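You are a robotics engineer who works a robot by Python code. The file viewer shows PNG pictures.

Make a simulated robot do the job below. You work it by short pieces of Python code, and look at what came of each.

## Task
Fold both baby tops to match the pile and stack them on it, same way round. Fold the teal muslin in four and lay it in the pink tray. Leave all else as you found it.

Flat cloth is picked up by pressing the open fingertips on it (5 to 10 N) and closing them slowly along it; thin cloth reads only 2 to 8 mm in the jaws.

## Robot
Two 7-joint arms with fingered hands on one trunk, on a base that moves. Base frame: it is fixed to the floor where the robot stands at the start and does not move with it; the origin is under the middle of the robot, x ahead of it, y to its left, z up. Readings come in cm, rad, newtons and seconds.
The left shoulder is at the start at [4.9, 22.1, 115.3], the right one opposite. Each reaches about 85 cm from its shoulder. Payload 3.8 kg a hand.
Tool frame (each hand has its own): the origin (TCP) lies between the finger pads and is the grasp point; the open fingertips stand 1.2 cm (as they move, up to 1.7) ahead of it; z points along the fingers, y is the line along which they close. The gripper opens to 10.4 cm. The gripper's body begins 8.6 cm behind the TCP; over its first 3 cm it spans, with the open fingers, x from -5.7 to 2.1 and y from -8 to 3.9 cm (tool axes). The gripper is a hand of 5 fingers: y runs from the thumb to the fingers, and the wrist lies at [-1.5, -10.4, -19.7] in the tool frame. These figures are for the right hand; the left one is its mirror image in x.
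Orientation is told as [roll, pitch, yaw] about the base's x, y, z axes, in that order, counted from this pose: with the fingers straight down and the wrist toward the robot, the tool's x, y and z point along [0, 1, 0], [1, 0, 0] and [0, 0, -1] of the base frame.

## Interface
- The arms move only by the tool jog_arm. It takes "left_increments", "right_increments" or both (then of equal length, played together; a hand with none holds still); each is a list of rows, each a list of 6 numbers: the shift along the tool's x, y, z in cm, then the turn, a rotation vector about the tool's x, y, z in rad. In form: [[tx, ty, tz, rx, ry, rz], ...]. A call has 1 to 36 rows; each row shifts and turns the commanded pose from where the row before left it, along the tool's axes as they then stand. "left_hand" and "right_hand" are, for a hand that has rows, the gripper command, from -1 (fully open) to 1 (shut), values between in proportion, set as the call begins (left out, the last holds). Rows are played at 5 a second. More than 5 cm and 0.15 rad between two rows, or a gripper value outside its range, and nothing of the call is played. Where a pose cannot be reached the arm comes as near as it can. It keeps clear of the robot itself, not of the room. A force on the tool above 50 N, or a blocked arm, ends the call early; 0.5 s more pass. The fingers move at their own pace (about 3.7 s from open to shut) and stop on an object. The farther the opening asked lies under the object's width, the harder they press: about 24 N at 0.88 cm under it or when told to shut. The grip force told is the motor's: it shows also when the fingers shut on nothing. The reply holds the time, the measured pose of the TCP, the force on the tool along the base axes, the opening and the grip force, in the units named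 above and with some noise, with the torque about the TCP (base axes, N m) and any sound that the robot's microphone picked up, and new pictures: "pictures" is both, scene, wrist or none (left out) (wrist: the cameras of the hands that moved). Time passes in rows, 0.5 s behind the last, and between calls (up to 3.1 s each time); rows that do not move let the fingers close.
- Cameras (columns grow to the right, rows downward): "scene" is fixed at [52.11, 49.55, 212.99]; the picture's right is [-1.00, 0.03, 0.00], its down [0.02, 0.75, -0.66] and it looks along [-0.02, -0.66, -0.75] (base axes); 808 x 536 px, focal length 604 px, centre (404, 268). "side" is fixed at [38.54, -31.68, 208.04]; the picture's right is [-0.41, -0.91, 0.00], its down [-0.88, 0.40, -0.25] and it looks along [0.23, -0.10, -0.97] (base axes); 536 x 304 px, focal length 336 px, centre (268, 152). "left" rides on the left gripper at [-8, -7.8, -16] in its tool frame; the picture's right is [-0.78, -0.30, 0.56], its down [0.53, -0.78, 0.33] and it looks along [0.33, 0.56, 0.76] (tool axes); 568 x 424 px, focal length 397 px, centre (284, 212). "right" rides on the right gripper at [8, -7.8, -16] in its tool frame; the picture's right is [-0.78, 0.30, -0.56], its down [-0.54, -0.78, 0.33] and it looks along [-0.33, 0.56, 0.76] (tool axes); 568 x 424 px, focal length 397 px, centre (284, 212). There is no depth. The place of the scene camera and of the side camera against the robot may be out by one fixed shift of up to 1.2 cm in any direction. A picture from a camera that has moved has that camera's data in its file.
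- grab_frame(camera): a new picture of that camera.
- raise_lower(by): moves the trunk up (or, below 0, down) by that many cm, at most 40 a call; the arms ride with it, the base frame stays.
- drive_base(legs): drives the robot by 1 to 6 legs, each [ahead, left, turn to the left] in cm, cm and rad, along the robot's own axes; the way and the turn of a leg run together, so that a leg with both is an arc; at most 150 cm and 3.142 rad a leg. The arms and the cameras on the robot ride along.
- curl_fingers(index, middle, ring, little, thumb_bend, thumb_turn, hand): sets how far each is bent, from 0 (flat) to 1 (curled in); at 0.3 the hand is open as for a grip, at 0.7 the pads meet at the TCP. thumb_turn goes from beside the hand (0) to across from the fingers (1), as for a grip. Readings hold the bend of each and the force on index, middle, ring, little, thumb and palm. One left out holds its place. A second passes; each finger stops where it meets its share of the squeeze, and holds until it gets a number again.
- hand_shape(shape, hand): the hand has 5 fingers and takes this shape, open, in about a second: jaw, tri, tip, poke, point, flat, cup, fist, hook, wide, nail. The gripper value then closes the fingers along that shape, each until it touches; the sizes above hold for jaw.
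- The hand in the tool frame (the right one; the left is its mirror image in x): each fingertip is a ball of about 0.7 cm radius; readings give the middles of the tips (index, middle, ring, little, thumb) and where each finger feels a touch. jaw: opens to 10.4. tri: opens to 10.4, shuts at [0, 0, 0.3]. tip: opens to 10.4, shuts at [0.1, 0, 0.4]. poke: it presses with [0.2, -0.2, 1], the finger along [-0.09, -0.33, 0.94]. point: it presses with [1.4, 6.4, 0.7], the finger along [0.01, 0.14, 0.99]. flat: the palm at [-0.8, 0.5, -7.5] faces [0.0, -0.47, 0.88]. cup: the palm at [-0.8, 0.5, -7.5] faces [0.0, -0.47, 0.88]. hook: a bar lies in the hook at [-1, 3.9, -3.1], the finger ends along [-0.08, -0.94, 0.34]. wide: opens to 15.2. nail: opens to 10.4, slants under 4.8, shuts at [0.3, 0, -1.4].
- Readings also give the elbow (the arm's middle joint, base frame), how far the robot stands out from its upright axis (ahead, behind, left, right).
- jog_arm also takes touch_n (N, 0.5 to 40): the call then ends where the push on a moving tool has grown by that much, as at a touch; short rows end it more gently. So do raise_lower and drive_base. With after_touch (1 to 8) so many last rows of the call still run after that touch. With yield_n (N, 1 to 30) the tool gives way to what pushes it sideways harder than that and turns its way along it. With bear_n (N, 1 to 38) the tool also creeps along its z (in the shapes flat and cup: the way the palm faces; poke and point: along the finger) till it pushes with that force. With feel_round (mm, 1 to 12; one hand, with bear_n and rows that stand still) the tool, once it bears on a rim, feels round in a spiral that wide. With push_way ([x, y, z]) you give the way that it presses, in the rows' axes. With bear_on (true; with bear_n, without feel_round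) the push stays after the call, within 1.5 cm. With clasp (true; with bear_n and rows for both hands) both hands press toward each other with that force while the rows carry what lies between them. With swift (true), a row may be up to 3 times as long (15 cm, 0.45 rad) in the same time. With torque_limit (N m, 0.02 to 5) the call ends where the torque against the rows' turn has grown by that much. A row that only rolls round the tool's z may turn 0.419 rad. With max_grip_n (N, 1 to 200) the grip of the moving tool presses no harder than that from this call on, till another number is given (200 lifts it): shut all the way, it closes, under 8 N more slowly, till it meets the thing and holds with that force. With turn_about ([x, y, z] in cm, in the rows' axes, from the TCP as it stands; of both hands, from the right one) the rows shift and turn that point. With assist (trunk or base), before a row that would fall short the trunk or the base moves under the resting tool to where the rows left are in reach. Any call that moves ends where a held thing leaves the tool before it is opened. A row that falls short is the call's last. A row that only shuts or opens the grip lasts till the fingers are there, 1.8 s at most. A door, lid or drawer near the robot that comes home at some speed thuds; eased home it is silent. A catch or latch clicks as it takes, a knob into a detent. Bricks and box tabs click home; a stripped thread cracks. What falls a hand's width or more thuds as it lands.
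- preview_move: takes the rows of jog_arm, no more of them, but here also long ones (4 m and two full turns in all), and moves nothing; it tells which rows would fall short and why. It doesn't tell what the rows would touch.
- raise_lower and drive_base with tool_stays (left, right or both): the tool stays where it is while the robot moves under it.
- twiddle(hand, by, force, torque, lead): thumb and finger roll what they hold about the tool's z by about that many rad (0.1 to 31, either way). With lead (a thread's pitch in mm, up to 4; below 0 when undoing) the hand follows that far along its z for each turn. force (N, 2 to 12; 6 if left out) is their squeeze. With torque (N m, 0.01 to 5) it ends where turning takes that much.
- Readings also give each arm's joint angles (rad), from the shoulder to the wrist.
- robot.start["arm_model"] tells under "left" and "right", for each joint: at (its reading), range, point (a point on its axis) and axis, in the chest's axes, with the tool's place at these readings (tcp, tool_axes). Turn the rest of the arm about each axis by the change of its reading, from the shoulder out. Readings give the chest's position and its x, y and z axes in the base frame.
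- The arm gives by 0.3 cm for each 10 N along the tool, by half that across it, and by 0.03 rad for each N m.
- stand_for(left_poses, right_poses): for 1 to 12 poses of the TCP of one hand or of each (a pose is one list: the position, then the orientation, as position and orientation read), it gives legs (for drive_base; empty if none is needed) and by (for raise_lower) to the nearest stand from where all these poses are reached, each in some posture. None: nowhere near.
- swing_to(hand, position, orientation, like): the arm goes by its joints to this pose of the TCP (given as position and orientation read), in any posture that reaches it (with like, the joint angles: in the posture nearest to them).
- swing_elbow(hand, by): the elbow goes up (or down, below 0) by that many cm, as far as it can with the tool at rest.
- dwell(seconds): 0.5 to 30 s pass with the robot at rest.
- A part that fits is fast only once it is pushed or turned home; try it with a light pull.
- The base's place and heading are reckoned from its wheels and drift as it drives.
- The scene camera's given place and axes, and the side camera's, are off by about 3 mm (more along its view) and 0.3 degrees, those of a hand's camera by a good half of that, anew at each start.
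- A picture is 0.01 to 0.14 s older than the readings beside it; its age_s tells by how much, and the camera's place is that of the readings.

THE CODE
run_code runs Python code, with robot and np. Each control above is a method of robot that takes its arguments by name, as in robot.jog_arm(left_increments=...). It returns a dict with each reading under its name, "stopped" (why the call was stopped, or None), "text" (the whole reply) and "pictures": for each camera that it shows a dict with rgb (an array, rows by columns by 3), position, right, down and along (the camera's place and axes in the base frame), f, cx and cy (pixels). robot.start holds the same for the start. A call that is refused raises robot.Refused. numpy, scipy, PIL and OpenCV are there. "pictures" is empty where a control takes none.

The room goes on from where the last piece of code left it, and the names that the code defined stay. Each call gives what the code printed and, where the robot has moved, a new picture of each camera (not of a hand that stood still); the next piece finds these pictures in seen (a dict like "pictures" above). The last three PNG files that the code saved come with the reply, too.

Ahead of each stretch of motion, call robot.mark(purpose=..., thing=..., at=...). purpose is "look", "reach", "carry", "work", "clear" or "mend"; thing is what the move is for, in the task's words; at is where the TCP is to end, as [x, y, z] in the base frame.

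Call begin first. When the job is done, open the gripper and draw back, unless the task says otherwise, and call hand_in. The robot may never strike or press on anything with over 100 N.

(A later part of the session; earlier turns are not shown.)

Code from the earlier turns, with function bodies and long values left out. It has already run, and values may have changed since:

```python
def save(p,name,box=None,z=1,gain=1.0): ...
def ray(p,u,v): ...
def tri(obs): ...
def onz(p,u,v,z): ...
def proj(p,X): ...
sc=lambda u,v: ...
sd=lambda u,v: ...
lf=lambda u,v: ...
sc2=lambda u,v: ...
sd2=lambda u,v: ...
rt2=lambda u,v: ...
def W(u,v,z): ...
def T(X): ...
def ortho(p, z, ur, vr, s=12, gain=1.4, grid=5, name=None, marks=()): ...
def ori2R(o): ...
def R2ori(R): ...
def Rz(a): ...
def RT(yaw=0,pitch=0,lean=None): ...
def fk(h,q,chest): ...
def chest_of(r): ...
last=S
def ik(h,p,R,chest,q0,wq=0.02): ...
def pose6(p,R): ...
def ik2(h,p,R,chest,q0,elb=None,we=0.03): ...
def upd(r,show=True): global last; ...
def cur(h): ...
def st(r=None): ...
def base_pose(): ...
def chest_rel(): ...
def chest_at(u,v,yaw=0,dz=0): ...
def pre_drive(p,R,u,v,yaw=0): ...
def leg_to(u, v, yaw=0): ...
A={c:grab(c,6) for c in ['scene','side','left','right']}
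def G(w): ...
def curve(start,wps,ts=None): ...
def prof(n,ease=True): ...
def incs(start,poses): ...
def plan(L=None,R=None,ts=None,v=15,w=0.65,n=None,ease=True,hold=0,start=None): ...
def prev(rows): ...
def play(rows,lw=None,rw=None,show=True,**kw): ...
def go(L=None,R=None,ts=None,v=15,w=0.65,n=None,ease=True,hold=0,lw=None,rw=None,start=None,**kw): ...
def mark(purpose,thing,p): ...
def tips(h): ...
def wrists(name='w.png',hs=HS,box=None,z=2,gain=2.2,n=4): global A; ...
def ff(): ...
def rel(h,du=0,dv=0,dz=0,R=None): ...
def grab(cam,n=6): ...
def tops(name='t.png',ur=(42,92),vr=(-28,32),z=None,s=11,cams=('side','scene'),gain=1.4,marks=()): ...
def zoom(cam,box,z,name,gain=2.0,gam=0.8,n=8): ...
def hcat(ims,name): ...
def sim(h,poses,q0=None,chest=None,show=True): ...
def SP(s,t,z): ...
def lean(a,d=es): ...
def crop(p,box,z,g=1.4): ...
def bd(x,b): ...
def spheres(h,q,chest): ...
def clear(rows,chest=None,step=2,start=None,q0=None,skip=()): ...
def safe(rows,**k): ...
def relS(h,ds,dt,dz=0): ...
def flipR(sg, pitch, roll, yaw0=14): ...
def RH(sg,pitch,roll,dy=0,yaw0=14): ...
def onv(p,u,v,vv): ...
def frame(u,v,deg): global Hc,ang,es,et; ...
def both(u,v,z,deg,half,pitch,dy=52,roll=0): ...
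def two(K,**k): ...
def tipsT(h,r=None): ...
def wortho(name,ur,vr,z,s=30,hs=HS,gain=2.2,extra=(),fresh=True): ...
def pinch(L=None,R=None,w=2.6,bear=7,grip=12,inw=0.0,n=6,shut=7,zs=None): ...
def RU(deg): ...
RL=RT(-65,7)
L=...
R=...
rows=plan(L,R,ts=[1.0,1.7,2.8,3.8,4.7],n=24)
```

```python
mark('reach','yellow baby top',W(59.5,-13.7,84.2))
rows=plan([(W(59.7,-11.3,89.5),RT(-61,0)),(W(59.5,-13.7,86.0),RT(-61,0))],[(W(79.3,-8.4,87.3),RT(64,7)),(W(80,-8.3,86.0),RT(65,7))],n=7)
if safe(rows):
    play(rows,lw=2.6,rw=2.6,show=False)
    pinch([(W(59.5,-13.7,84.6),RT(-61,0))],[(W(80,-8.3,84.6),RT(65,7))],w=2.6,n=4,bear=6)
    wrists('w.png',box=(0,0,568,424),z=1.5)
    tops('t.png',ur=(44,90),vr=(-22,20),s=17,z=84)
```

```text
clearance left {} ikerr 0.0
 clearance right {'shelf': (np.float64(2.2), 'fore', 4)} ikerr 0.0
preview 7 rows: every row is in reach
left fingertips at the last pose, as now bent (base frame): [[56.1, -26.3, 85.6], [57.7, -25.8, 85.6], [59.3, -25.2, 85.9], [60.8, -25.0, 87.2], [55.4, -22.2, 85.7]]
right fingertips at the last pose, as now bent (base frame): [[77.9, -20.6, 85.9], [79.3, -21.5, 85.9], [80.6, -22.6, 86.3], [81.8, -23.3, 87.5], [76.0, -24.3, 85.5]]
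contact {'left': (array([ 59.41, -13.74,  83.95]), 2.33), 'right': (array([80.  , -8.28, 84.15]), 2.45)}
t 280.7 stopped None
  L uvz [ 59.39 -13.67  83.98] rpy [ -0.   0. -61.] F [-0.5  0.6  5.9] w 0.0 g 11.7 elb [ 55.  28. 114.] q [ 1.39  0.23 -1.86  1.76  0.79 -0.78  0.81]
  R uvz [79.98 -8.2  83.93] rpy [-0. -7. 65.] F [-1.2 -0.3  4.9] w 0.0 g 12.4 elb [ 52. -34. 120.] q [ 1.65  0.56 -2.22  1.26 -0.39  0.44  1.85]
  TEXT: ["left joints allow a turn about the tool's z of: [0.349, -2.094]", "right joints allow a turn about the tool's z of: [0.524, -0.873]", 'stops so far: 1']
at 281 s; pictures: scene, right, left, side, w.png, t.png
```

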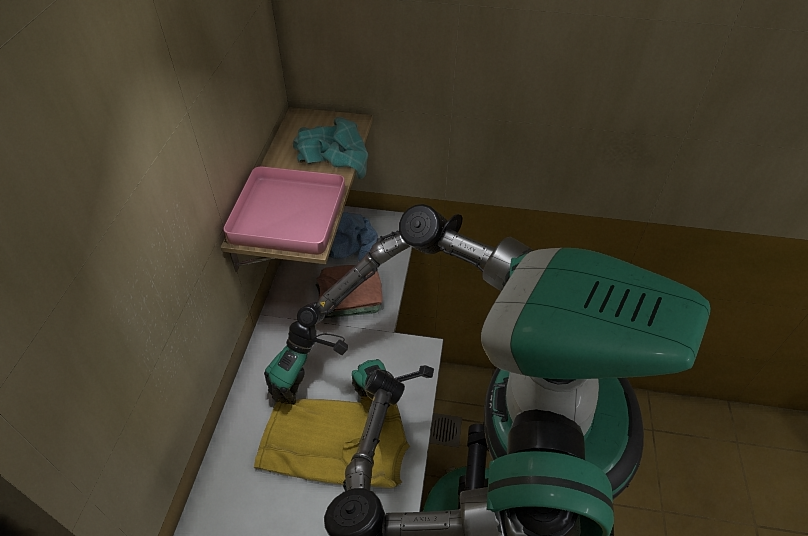

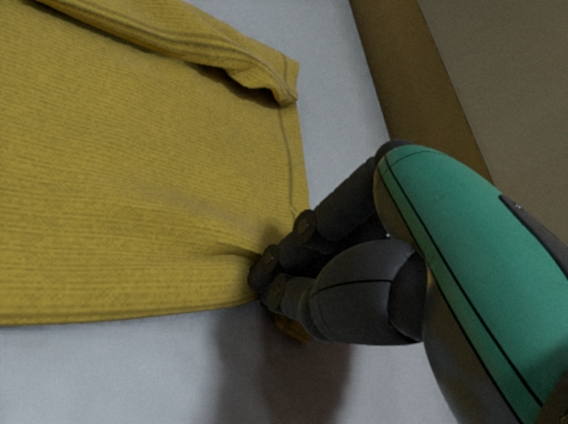

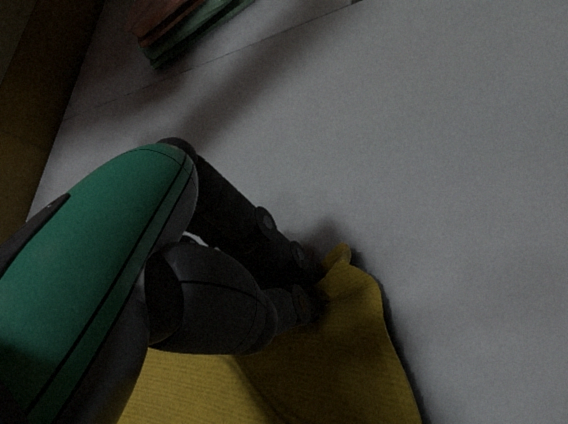

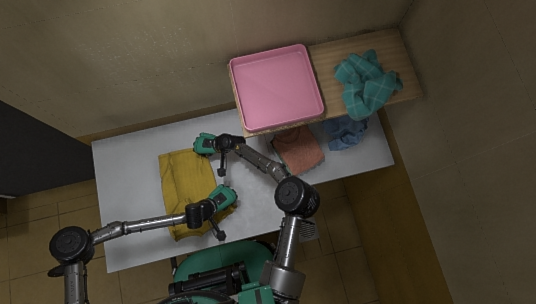

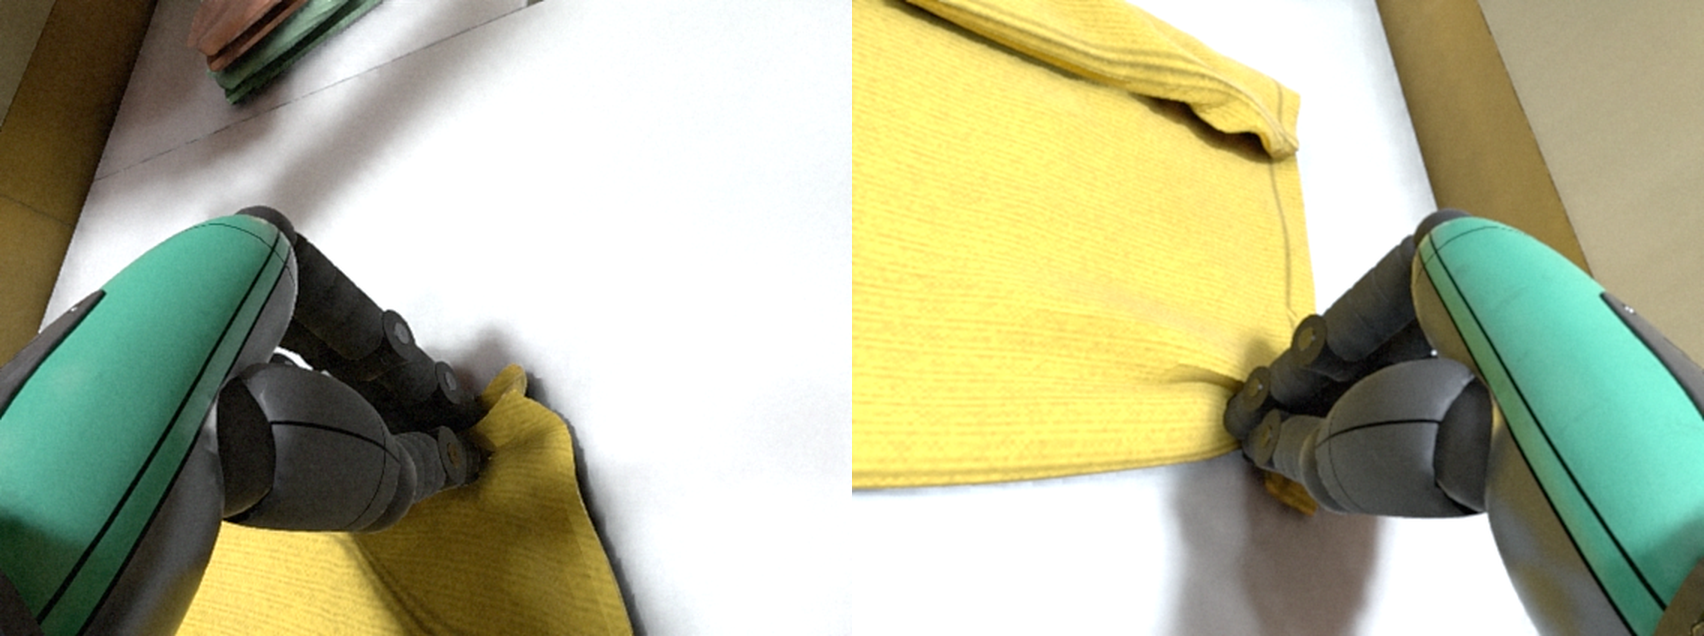

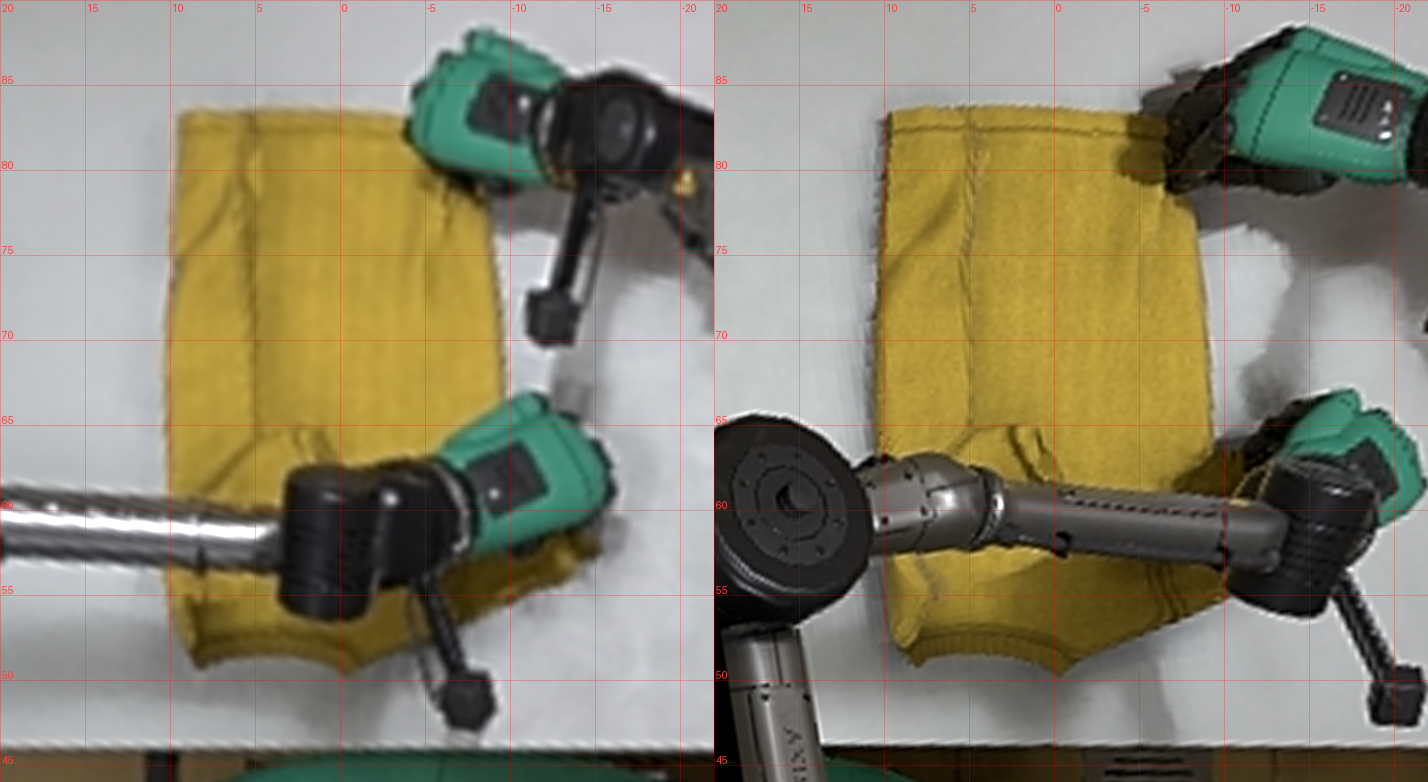

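```python
print(last['right_fingertips'])
RR=RT(65,7)
R=[(W(80,-8.0,85.8),RU(-4)@RR),(W(80,-5.6,88.5),RU(-20)@RR),(W(80.1,-1.2,88.6),RU(-38)@RR),(W(80.1,2.2,86.5),RU(-52)@RR)]
L=[(W(59.4,-13.1,87.2),RT(-63,4)),(W(59.4,-8.7,92),RT(-75,16)),(W(59.4,-1.6,92.2),RT(-90,30)),(W(59.4,3.4,87.6),RT(-100,42))]
rows=plan(L,R,ts=[0.8,1.7,2.7,3.7],n=17)
if safe(rows):
    mark('work','yellow baby top',W(59.4,3.4,87.6))
    play(rows)
    wrists('w.png',box=(0,0,568,424),z=1.5)
    tops('t.png',ur=(44,90),vr=(-17,25),s=17,z=84.3)
```

```text
[[0.78, -0.01, 0.44], [-1.26, 0.12, 0.38], [-2.82, -0.03, 0.08], [-4.28, 0.19, -1.19], [-0.11, -0.15, 0.34]]
 clearance left {} ikerr 0.0
 clearance right {'shelf': (np.float64(1.0), 'fore', 4), 'tray': (np.float64(3.1), 'fore', 4)} ikerr 0.0
preview 17 rows: every row is in reach
left fingertips at the last pose, as now bent (base frame): [[58.2, -7.7, 87.2], [59.9, -8.3, 87.3], [61.7, -8.3, 87.3], [63.3, -8.3, 88.3], [59.2, -7.0, 86.4]]
right fingertips at the last pose, as now bent (base frame): [[78.5, -12.3, 85.6], [80.2, -13.1, 86.2], [81.6, -13.5, 87.1], [83.0, -13.2, 88.3], [79.2, -12.7, 86.1]]
t 284.6 stopped None
  L uvz [59.49  3.48 87.2 ] rpy [   0.  -42. -100.] F [ 0.1 -0.6  0. ] w 0.0 g 11.5 elb [ 50.  41. 119.] q [ 1.62  0.69 -2.39  1.65  0.45  0.88  0.63]
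  R uvz [80.11  2.16 86.12] rpy [-25.  39.  57.] F [-0.3  0.1 -0.3] w 0.0 g 2.6 elb [ 54. -11. 121.] q [ 1.7  -0.26 -2.4   0.78 -1.26  1.02  2.88]
  TEXT: ["left joints allow a turn about the tool's z of: [1.396, -0.873]", "right joints allow a turn about the tool's z of: [0.0, -0.175]", 'stops so far: 1']
at 287 s; pictures: scene, right, left, side, w.png, t.png
```

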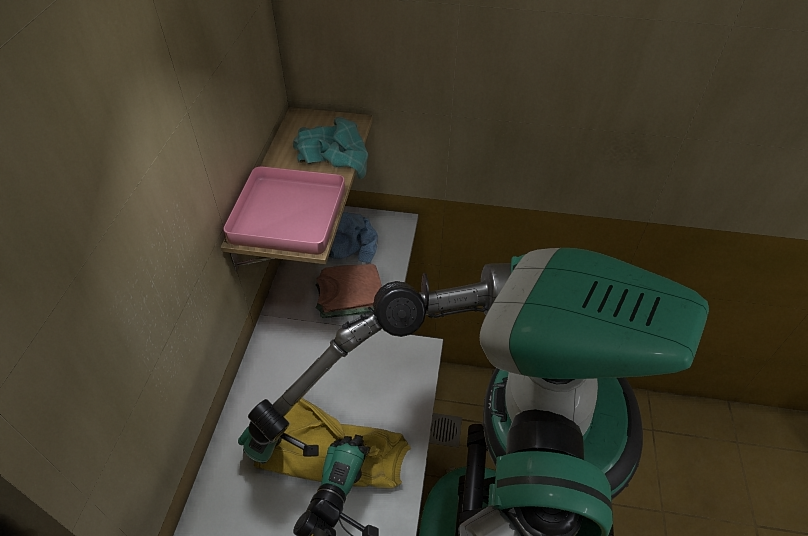

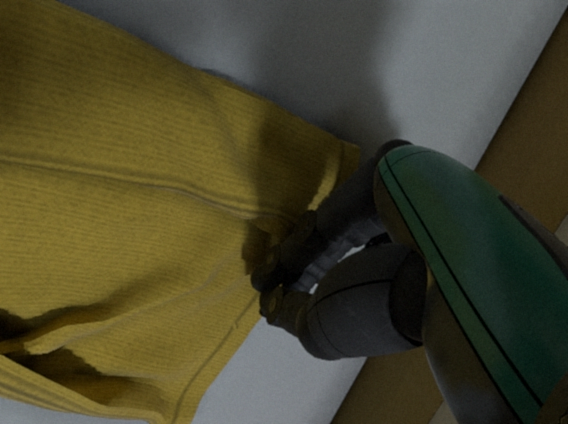

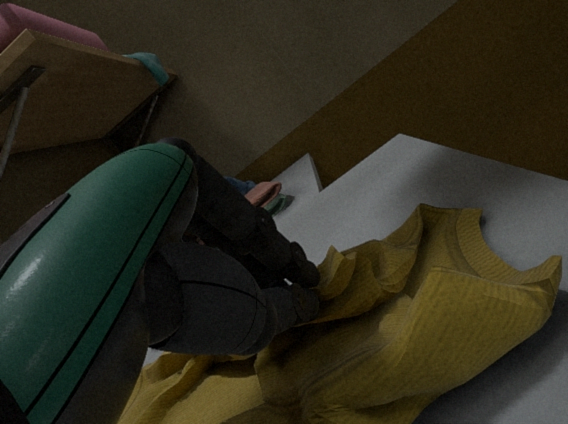

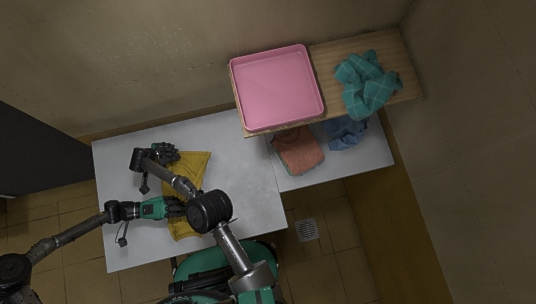

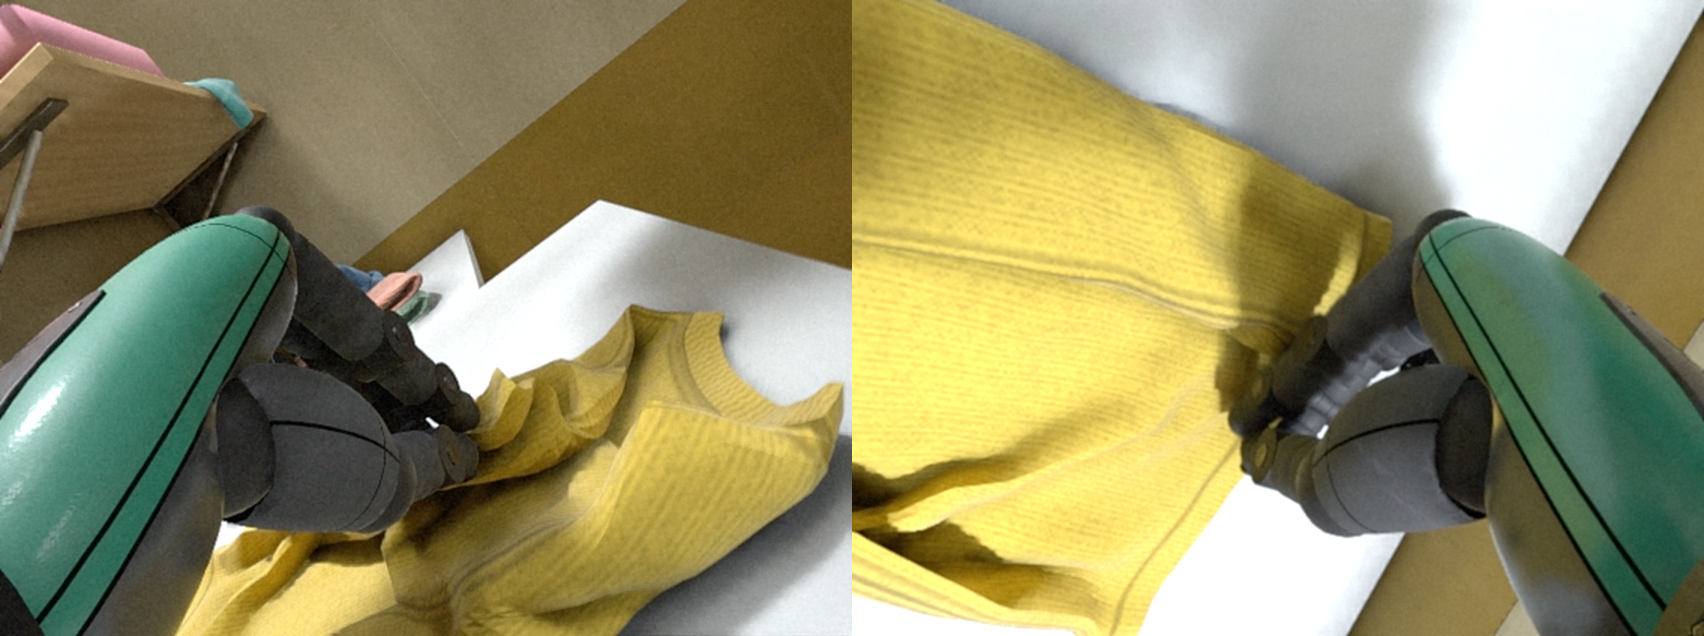

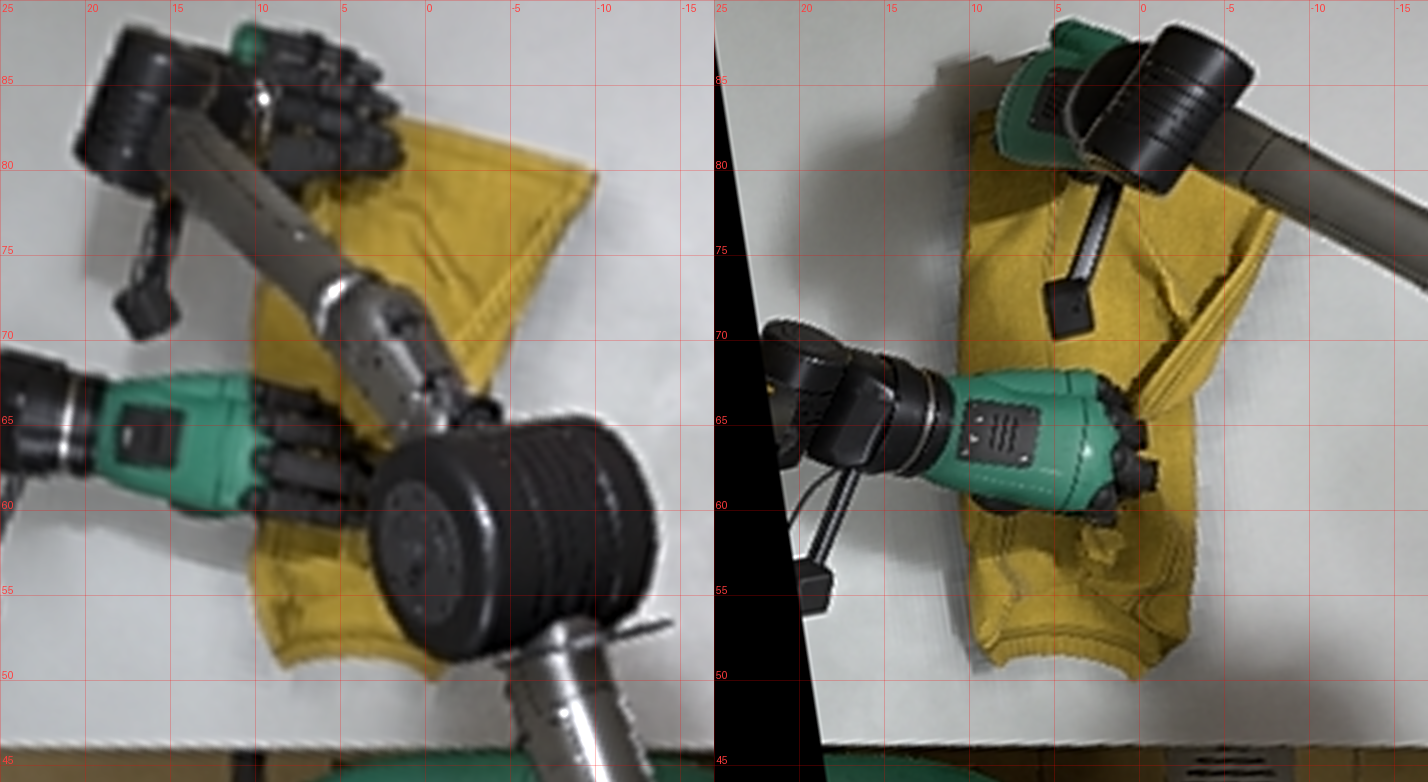

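```python
R=[(W(80,0.5,88.8),RU(-40)@RR),(W(79,-5,89.3),RU(-15)@RR),(W(78.2,-8,87.8),RT(63,7))]
rows=plan(None,R,n=11)
if safe(rows):
    mark('mend','yellow baby top',W(78.2,-8,87.8))
    play(rows,rw=3.0)
    wrists('w.png',hs=('right',),box=(0,0,568,424),z=1.7)
    wortho('y.png',(68,88),(-14,6),83.7,s=36,hs=('right',))
    tops('t.png',ur=(44,90),vr=(-17,25),s=17,z=84.3)
```

```text
clearance right {'shelf': (np.float64(2.3), 'fore', 6), 'tray': (np.float64(3.7), 'fore', 6)} ikerr 0.0
preview 11 rows: every row is in reach
right fingertips at the last pose, as now bent (base frame): [[75.0, -21.4, 87.5], [76.5, -22.4, 87.5], [77.9, -23.4, 87.9], [79.1, -24.3, 89.1], [75.2, -22.6, 87.6]]
Traceback (most recent call last):
  File "code106", line 5, in <module>
    play(rows,rw=3.0)
    ~~~~^^^^^^^^^^^^^
  File "code12", line 47, in play
    r=upd(robot.jog_arm(**a,**kw),show and i+m>=n)
          ~~~~~~~~~~~~~^^^^^^^^^^
Refused: row 6 steps farther than a row can; nothing moved
at 287 s; pictures: scene, side
```

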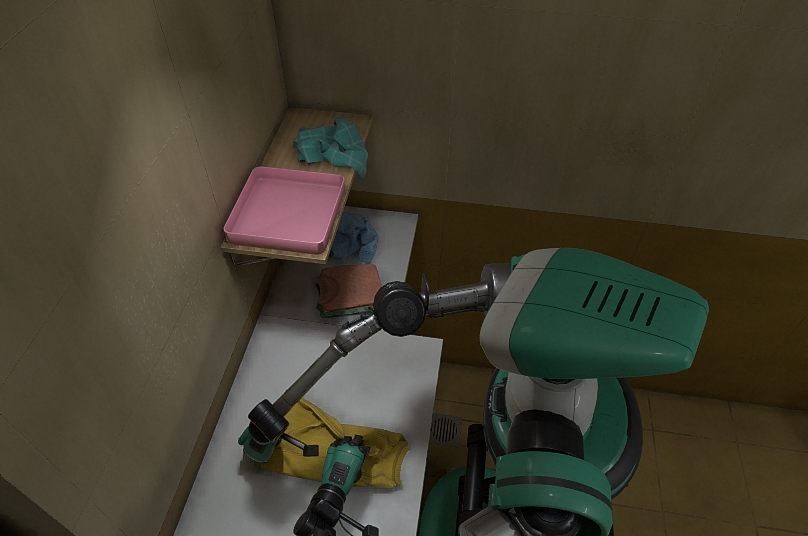

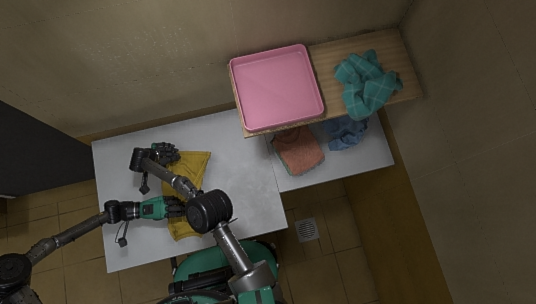

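```python
rows=plan(None,R,w=0.7)
if safe(rows):
    mark('mend','yellow baby top',W(78.2,-8,87.8))
    play(rows,rw=3.0)
    wrists('w.png',hs=('right',),box=(0,0,568,424),z=1.7)
    wortho('y.png',(68,88),(-14,6),83.7,s=36,hs=('right',))
    tops('t.png',ur=(44,90),vr=(-17,25),s=17,z=84.3)
```

```text
clearance right {'shelf': (np.float64(1.7), 'fore', 8), 'tray': (np.float64(3.2), 'fore', 8)} ikerr 0.0
preview 13 rows: every row is in reach
right fingertips at the last pose, as now bent (base frame): [[75.0, -21.5, 87.5], [76.6, -22.4, 87.5], [77.9, -23.4, 87.9], [79.2, -24.3, 89.1], [75.2, -22.7, 87.6]]
t 290.2 stopped None
  L uvz [59.44  3.48 87.28] rpy [   0.  -42. -100.] F [-0.4 -0.4  0.5] w 0.0 g 11.6 elb [ 50.  41. 119.] q [ 1.63  0.7  -2.39  1.66  0.45  0.88  0.63]
  R uvz [78.26 -7.98 87.87] rpy [ 0. -7. 63.] F [ 0.  -0.1 -0.6] w 3.13 g 0.0 elb [ 49. -38. 118.] q [ 1.5   0.76 -1.82  1.47 -1.14  0.54  2.44]
  TEXT: ["right joints allow a turn about the tool's z of: [0.175, -1.396]", 'stops so far: 1']
at 290 s; pictures: scene, right, side, w.png, y.png, t.png
```

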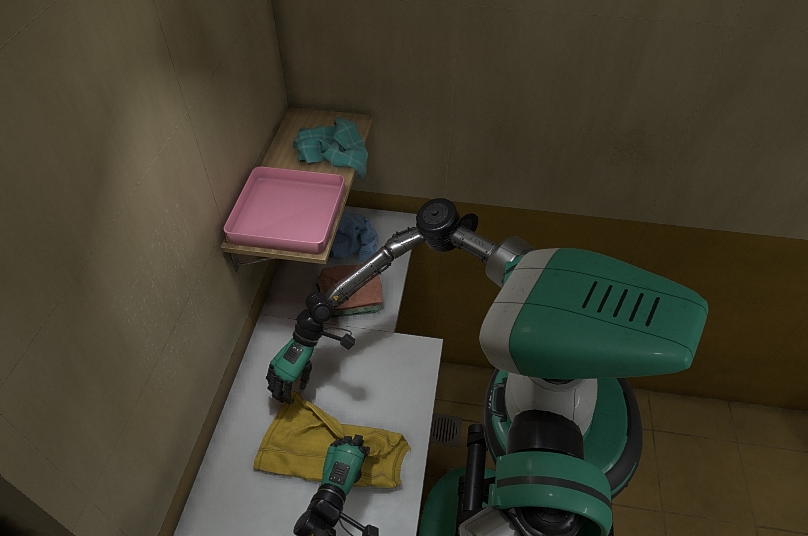

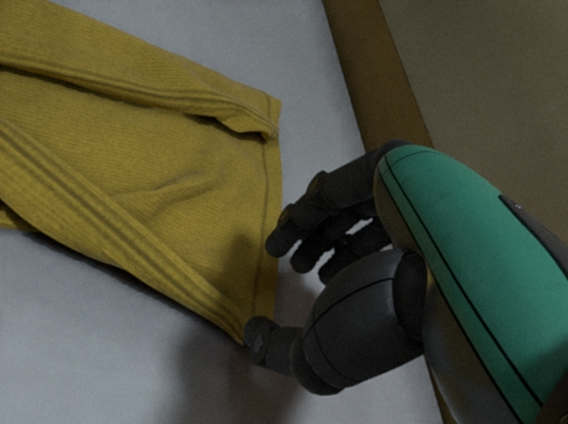

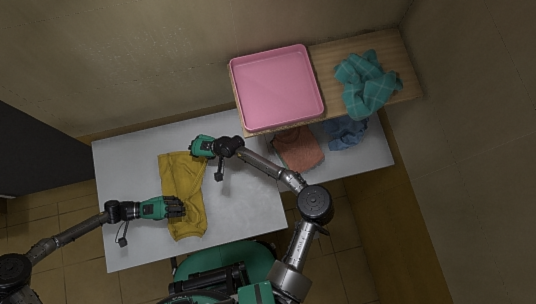

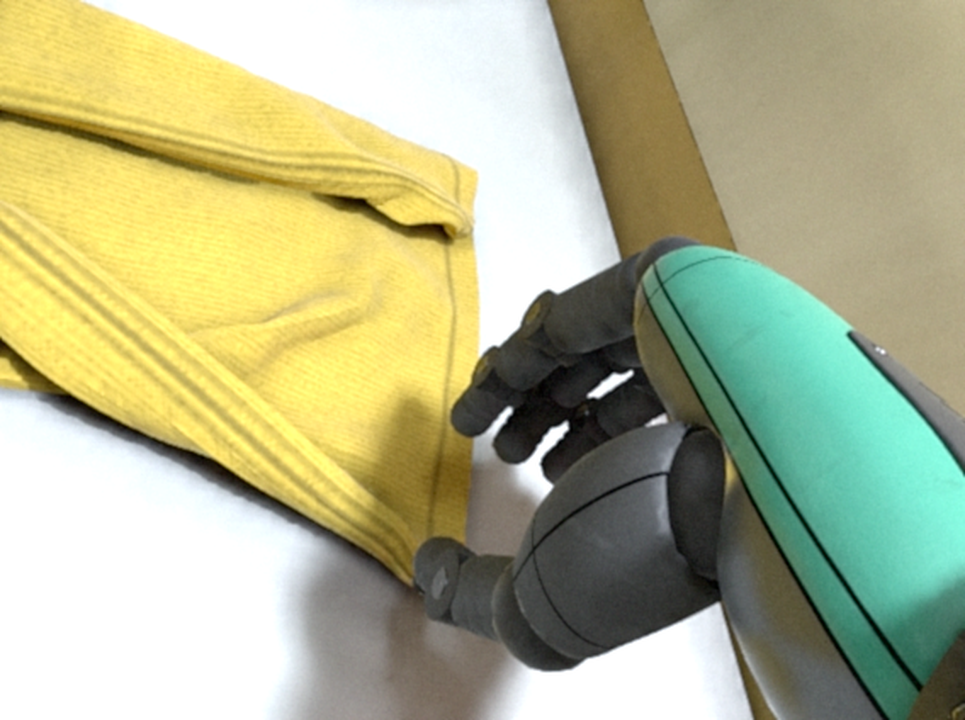

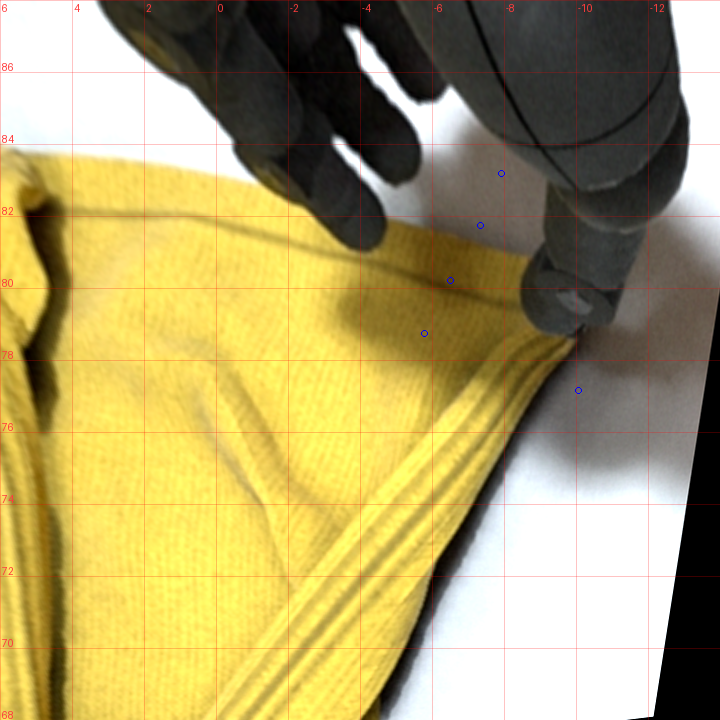

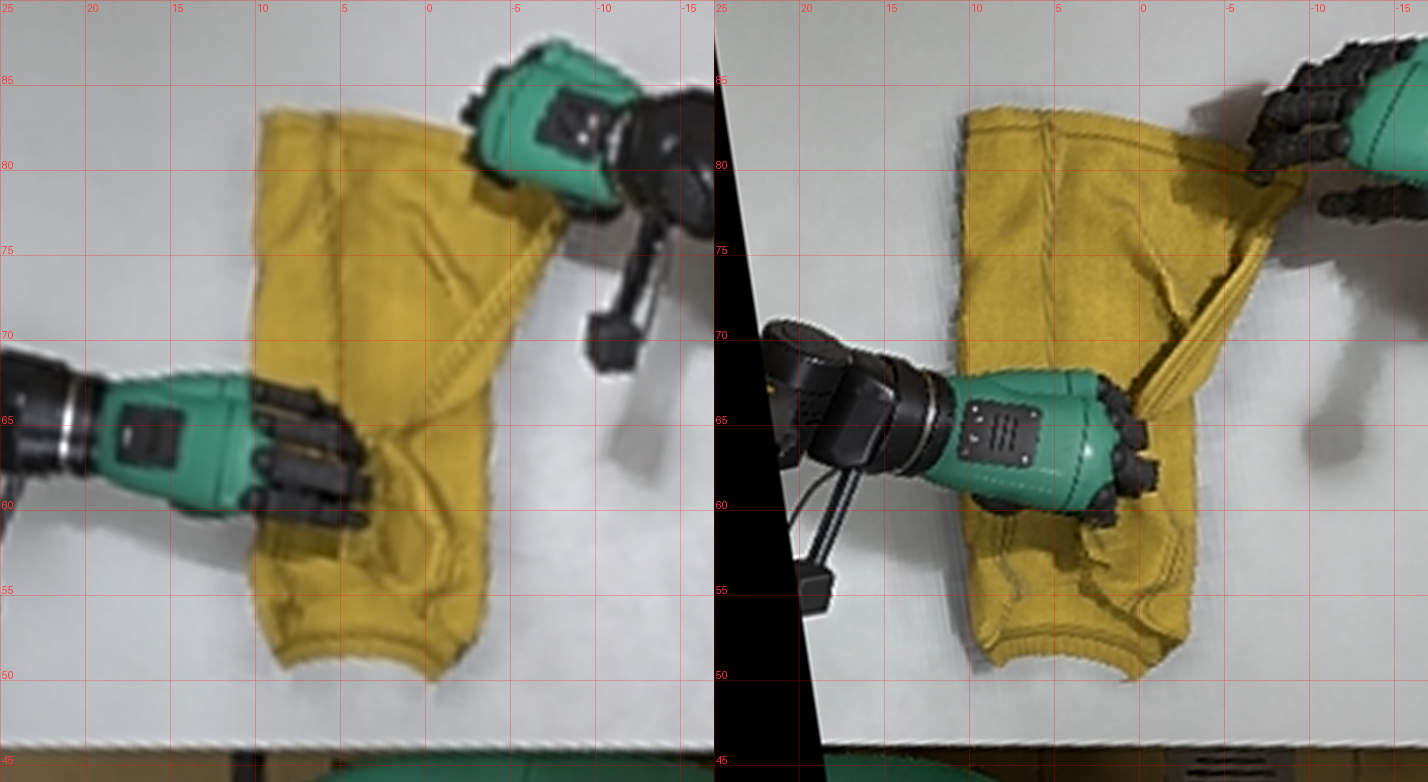

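```python
mark('mend','yellow baby top',W(77.9,-7.8,84))
pinch(None,[(W(77.9,-7.8,84.7),RT(63,7))],w=3.0,n=6,bear=6,grip=10)
print(last['right_fingertips'])
wrists('w.png',hs=('right',),box=(0,0,568,424),z=1.7)
```

```text
contact {'right': (array([77.97, -7.83, 84.17]), 2.94)}
t 295.2 stopped None
  L uvz [59.38  3.46 87.31] rpy [   0.  -42. -100.] F [-0.2 -0.5  0.2] w 0.0 g 12.4 elb [ 50.  41. 119.] q [ 1.63  0.7  -2.39  1.66  0.45  0.88  0.63]
  R uvz [77.95 -7.8  84.14] rpy [ 0. -7. 63.] F [-0.7 -1.4  5.4] w 0.0 g 10.1 elb [ 49. -38. 116.] q [ 1.42  0.72 -1.81  1.41 -1.13  0.5   2.37]
  TEXT: ["right joints allow a turn about the tool's z of: [0.175, -1.222]", 'stops so far: 1']
[[0.91, 0.38, 0.47], [-1.0, 0.42, 0.52], [-2.8, 0.01, 0.08], [-4.37, 0.16, -1.24], [0.02, -1.04, 0.34]]
at 295 s; pictures: scene, right, side, w.png
```

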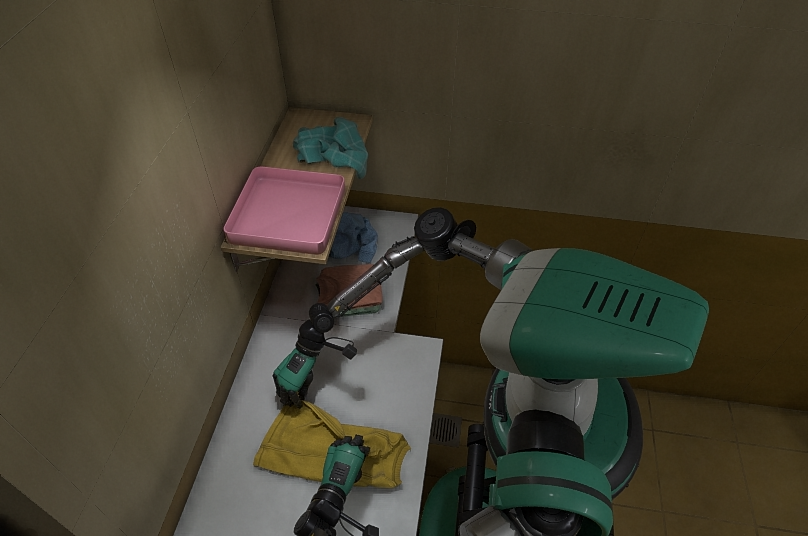

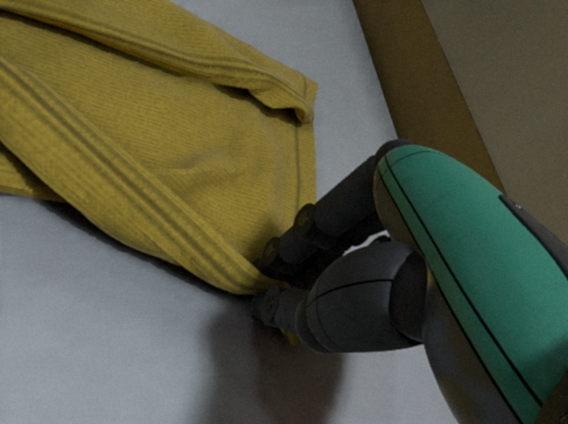

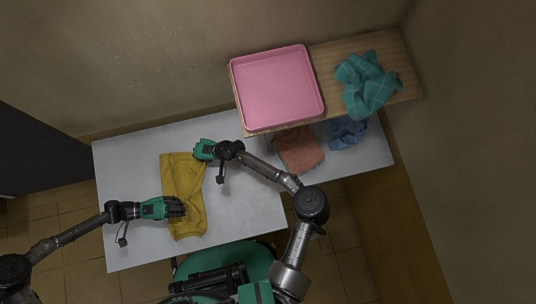

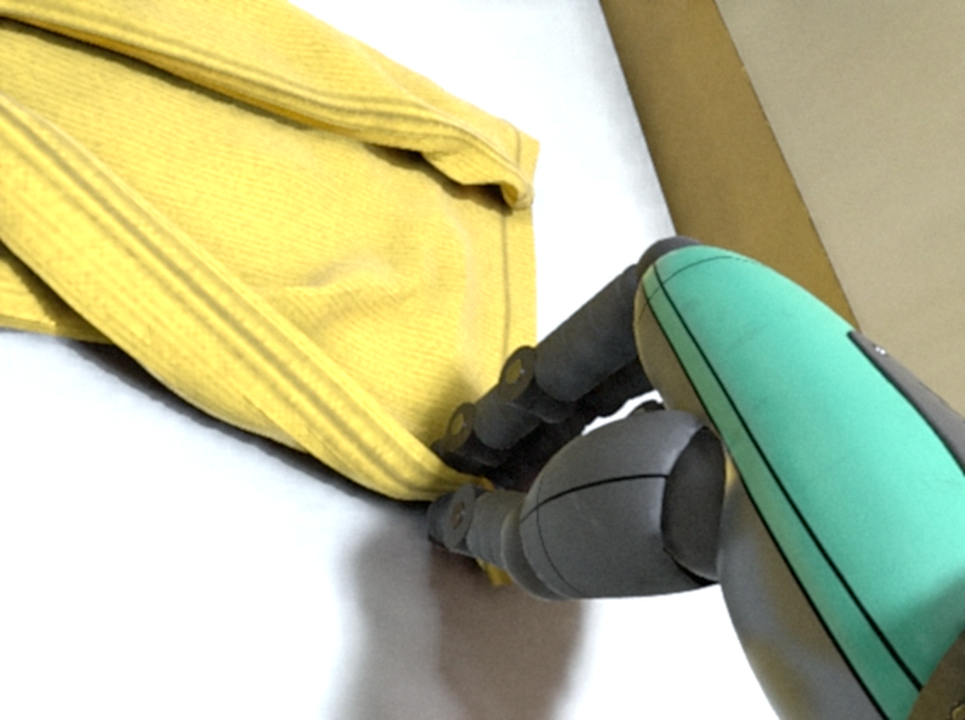

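```python
RR=RT(66,7)
R=[(W(78.3,-7.6,85.8),RU(-4)@RT(64,7)),(W(79.6,-5.3,88.3),RU(-20)@RR),(W(80.4,-1.4,88.4),RU(-37)@RR),(W(80.6,1.8,86.6),RU(-50)@RR)]
rows=plan(None,R,ts=[0.8,1.7,2.7,3.7],n=14)
if safe(rows):
    mark('work','yellow baby top',W(80.6,1.8,86.6))
    play(rows)
    print(last['right_fingertips'])
    wrists('w.png',box=(0,0,568,424),z=1.5)
    tops('t.png',ur=(44,90),vr=(-17,25),s=17,z=84.3)
```

```text
clearance right {'shelf': (np.float64(2.5), 'fore', 4)} ikerr 0.0
preview 14 rows: every row is in reach
right fingertips at the last pose, as now bent (base frame): [[79.0, -12.5, 85.5], [80.6, -13.3, 86.0], [81.9, -14.0, 87.1], [83.3, -13.7, 88.5], [79.0, -13.6, 86.7]]
t 298.4 stopped None
  L uvz [59.48  3.47 87.3 ] rpy [   0.  -42. -100.] F [-0.3 -0.1  0. ] w 0.0 g 11.9 elb [ 50.  41. 119.] q [ 1.63  0.7  -2.39  1.66  0.45  0.88  0.63]
  R uvz [80.56  1.83 86.32] rpy [-23.  38.  59.] F [-0.2 -0.4 -0.4] w 0.0 g 9.9 elb [ 55. -14. 118.] q [ 1.57 -0.13 -2.03  0.78 -1.64  1.16  2.87]
  TEXT: ["right joints allow a turn about the tool's z of: [0.0, -0.175]", 'stops so far: 1']
[[0.91, 0.38, 0.47], [-1.01, 0.36, 0.35], [-2.8, 0.01, 0.08], [-4.37, 0.16, -1.24], [0.01, -0.9, 0.43]]
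at 299 s; pictures: scene, right, side, w.png, t.png
```

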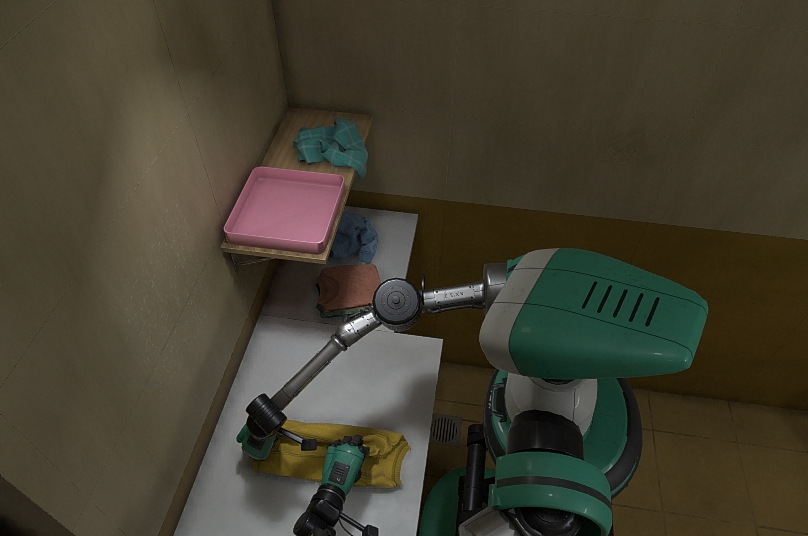

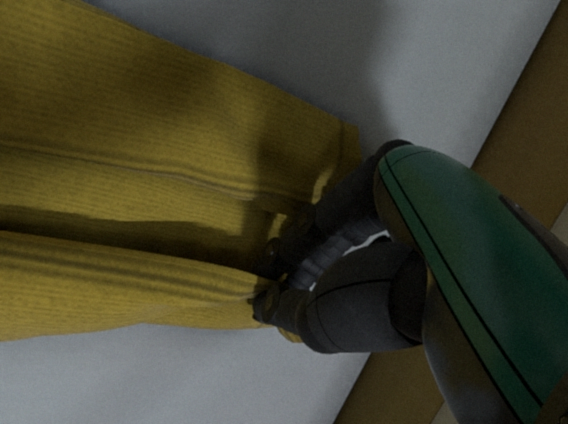

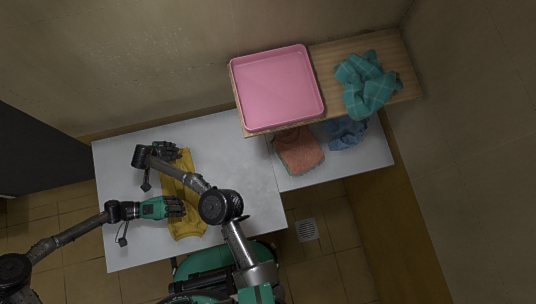

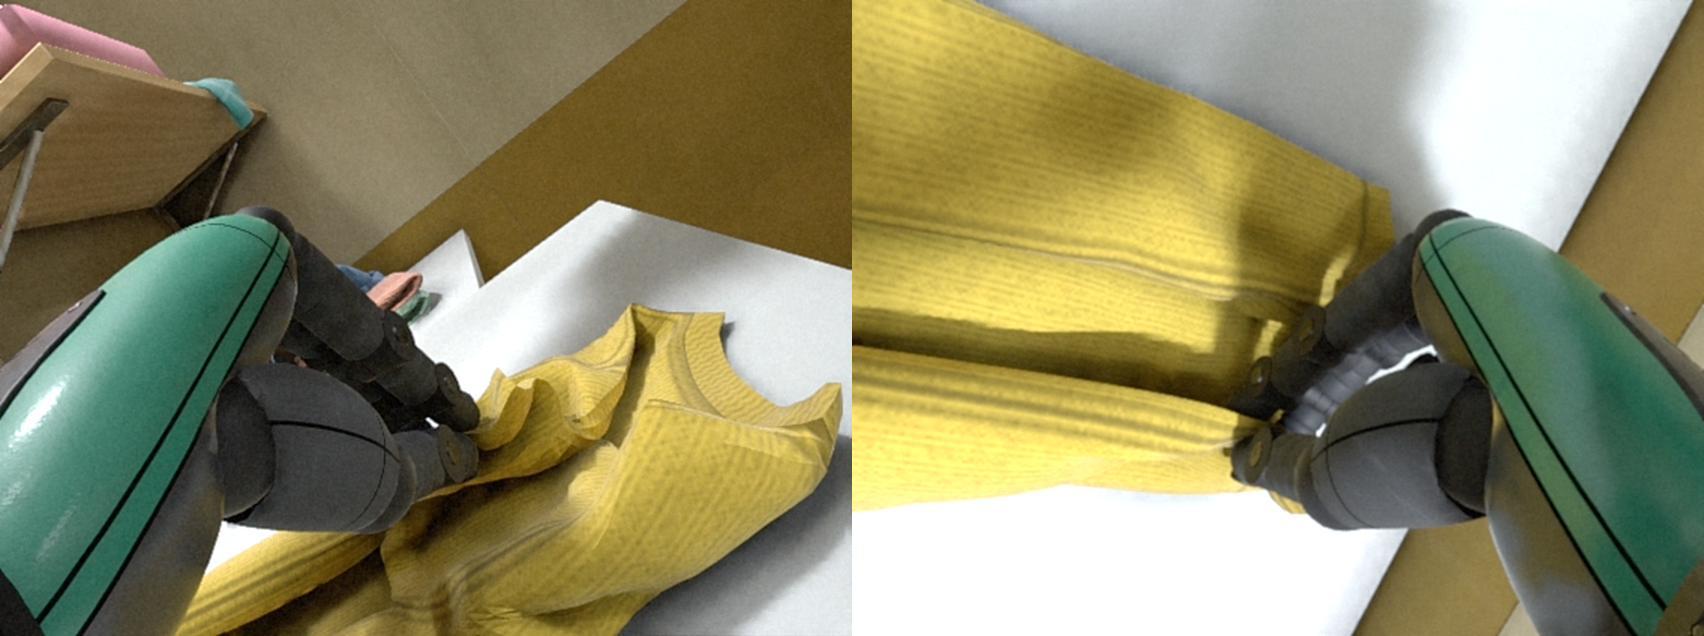

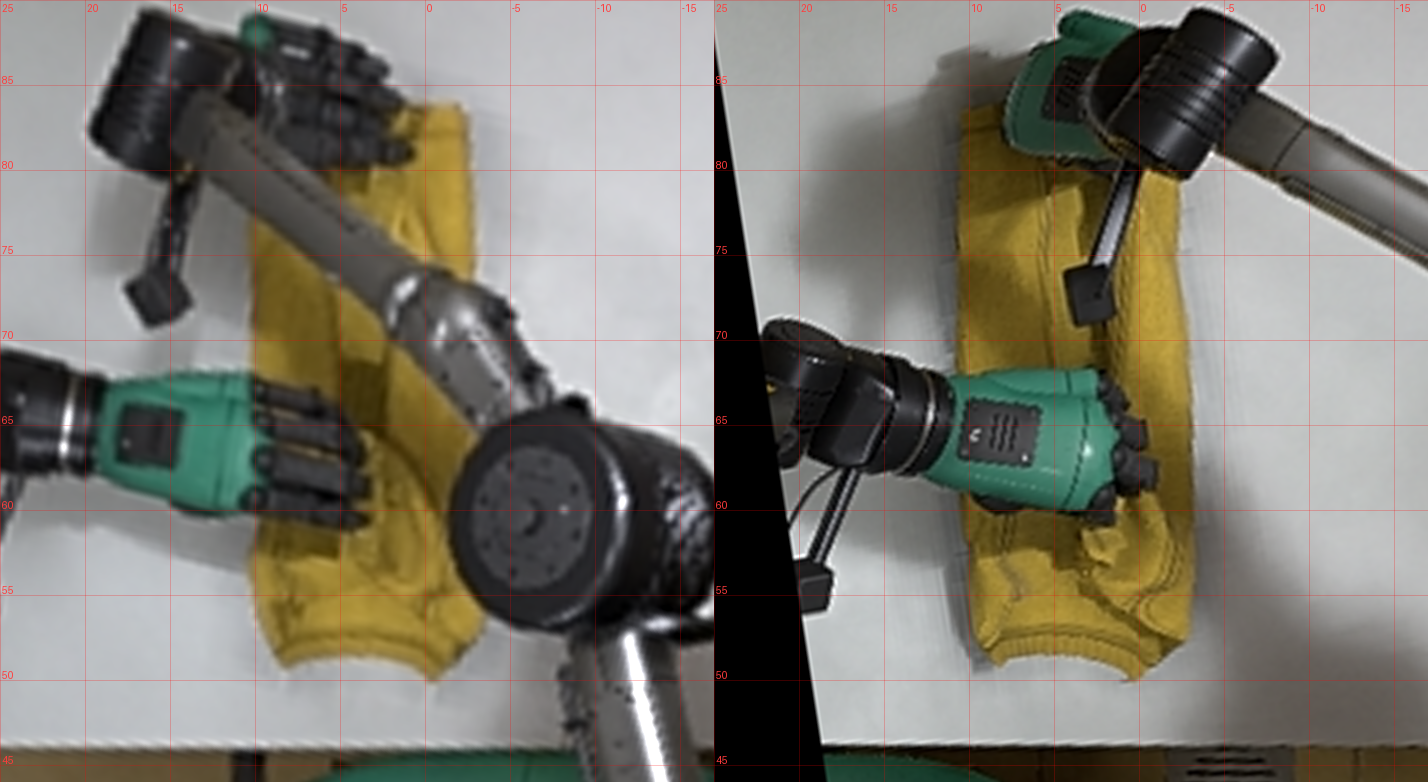

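```python
R=[(W(80.6,1.9,87.3),RU(-48)@RR),(W(80.5,4.0,90.3),RU(-38)@RR),(W(80.5,1.5,91),RU(-15)@RR),(W(80.8,-1.3,90),RT(68,8)),(W(81,-1.7,88.8),RT(70,8))]
L=[(W(59.4,4.8,88.0),RT(-100,41)),(W(59.5,9.5,90.5),RT(-97,36)),(W(65,14,92.5),RT(-82,22)),(W(75,13,91.5),RT(-72,11)),(W(81,9.7,88.8),RT(-70,8))]
rows=plan(L,R,ts=[1.0,1.7,2.8,3.8,4.7],n=23)
if safe(rows):
    mark('reach','yellow baby top',W(81,9.7,88.8))
    play(rows,lw=2.8,rw=2.8)
    wrists('w.png',box=(0,0,568,424),z=1.5)
    tops('t.png',ur=(44,90),vr=(-17,25),s=17,z=84.3)
    wortho('y.png',(68,88),(-8,16),84.0,s=34,fresh=False)
```

```text
clearance left {} ikerr 0.0
 clearance right {'shelf': (np.float64(2.5), 'fore', 16)} ikerr 0.0
preview 23 rows: every row is in reach
left fingertips at the last pose, as now bent (base frame): [[80.7, -5.6, 88.5], [82.5, -5.3, 88.5], [84.1, -4.5, 88.8], [85.6, -4.4, 90.0], [81.2, -4.4, 88.3]]
right fingertips at the last pose, as now bent (base frame): [[78.9, -15.5, 88.4], [80.4, -16.4, 88.5], [81.8, -17.7, 88.7], [83.0, -18.5, 90.0], [78.9, -17.0, 88.3]]
t 303.7 stopped None
  L uvz [80.98  9.65 88.78] rpy [  0.  -8. -70.] F [ 0.  -0.1  0.2] w 2.88 g 0.1 elb [ 53.  37. 123.] q [ 1.75  0.55 -2.22  1.27 -0.38  0.53  1.87]
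  R uvz [81.01 -1.72 88.75] rpy [-0. -8. 70.] F [ 0.1  0.  -0.5] w 2.7 g 0.0 elb [ 51. -33. 112.] q [ 1.25  0.53 -1.38  1.23 -1.35  0.81  2.34]
  TEXT: ["left joints allow a turn about the tool's z of: [0.873, -0.349]", "right joints allow a turn about the tool's z of: [0.349, -0.698]", 'stops so far: 1']
at 304 s; pictures: scene, right, left, side, w.png, t.png, y.png
```

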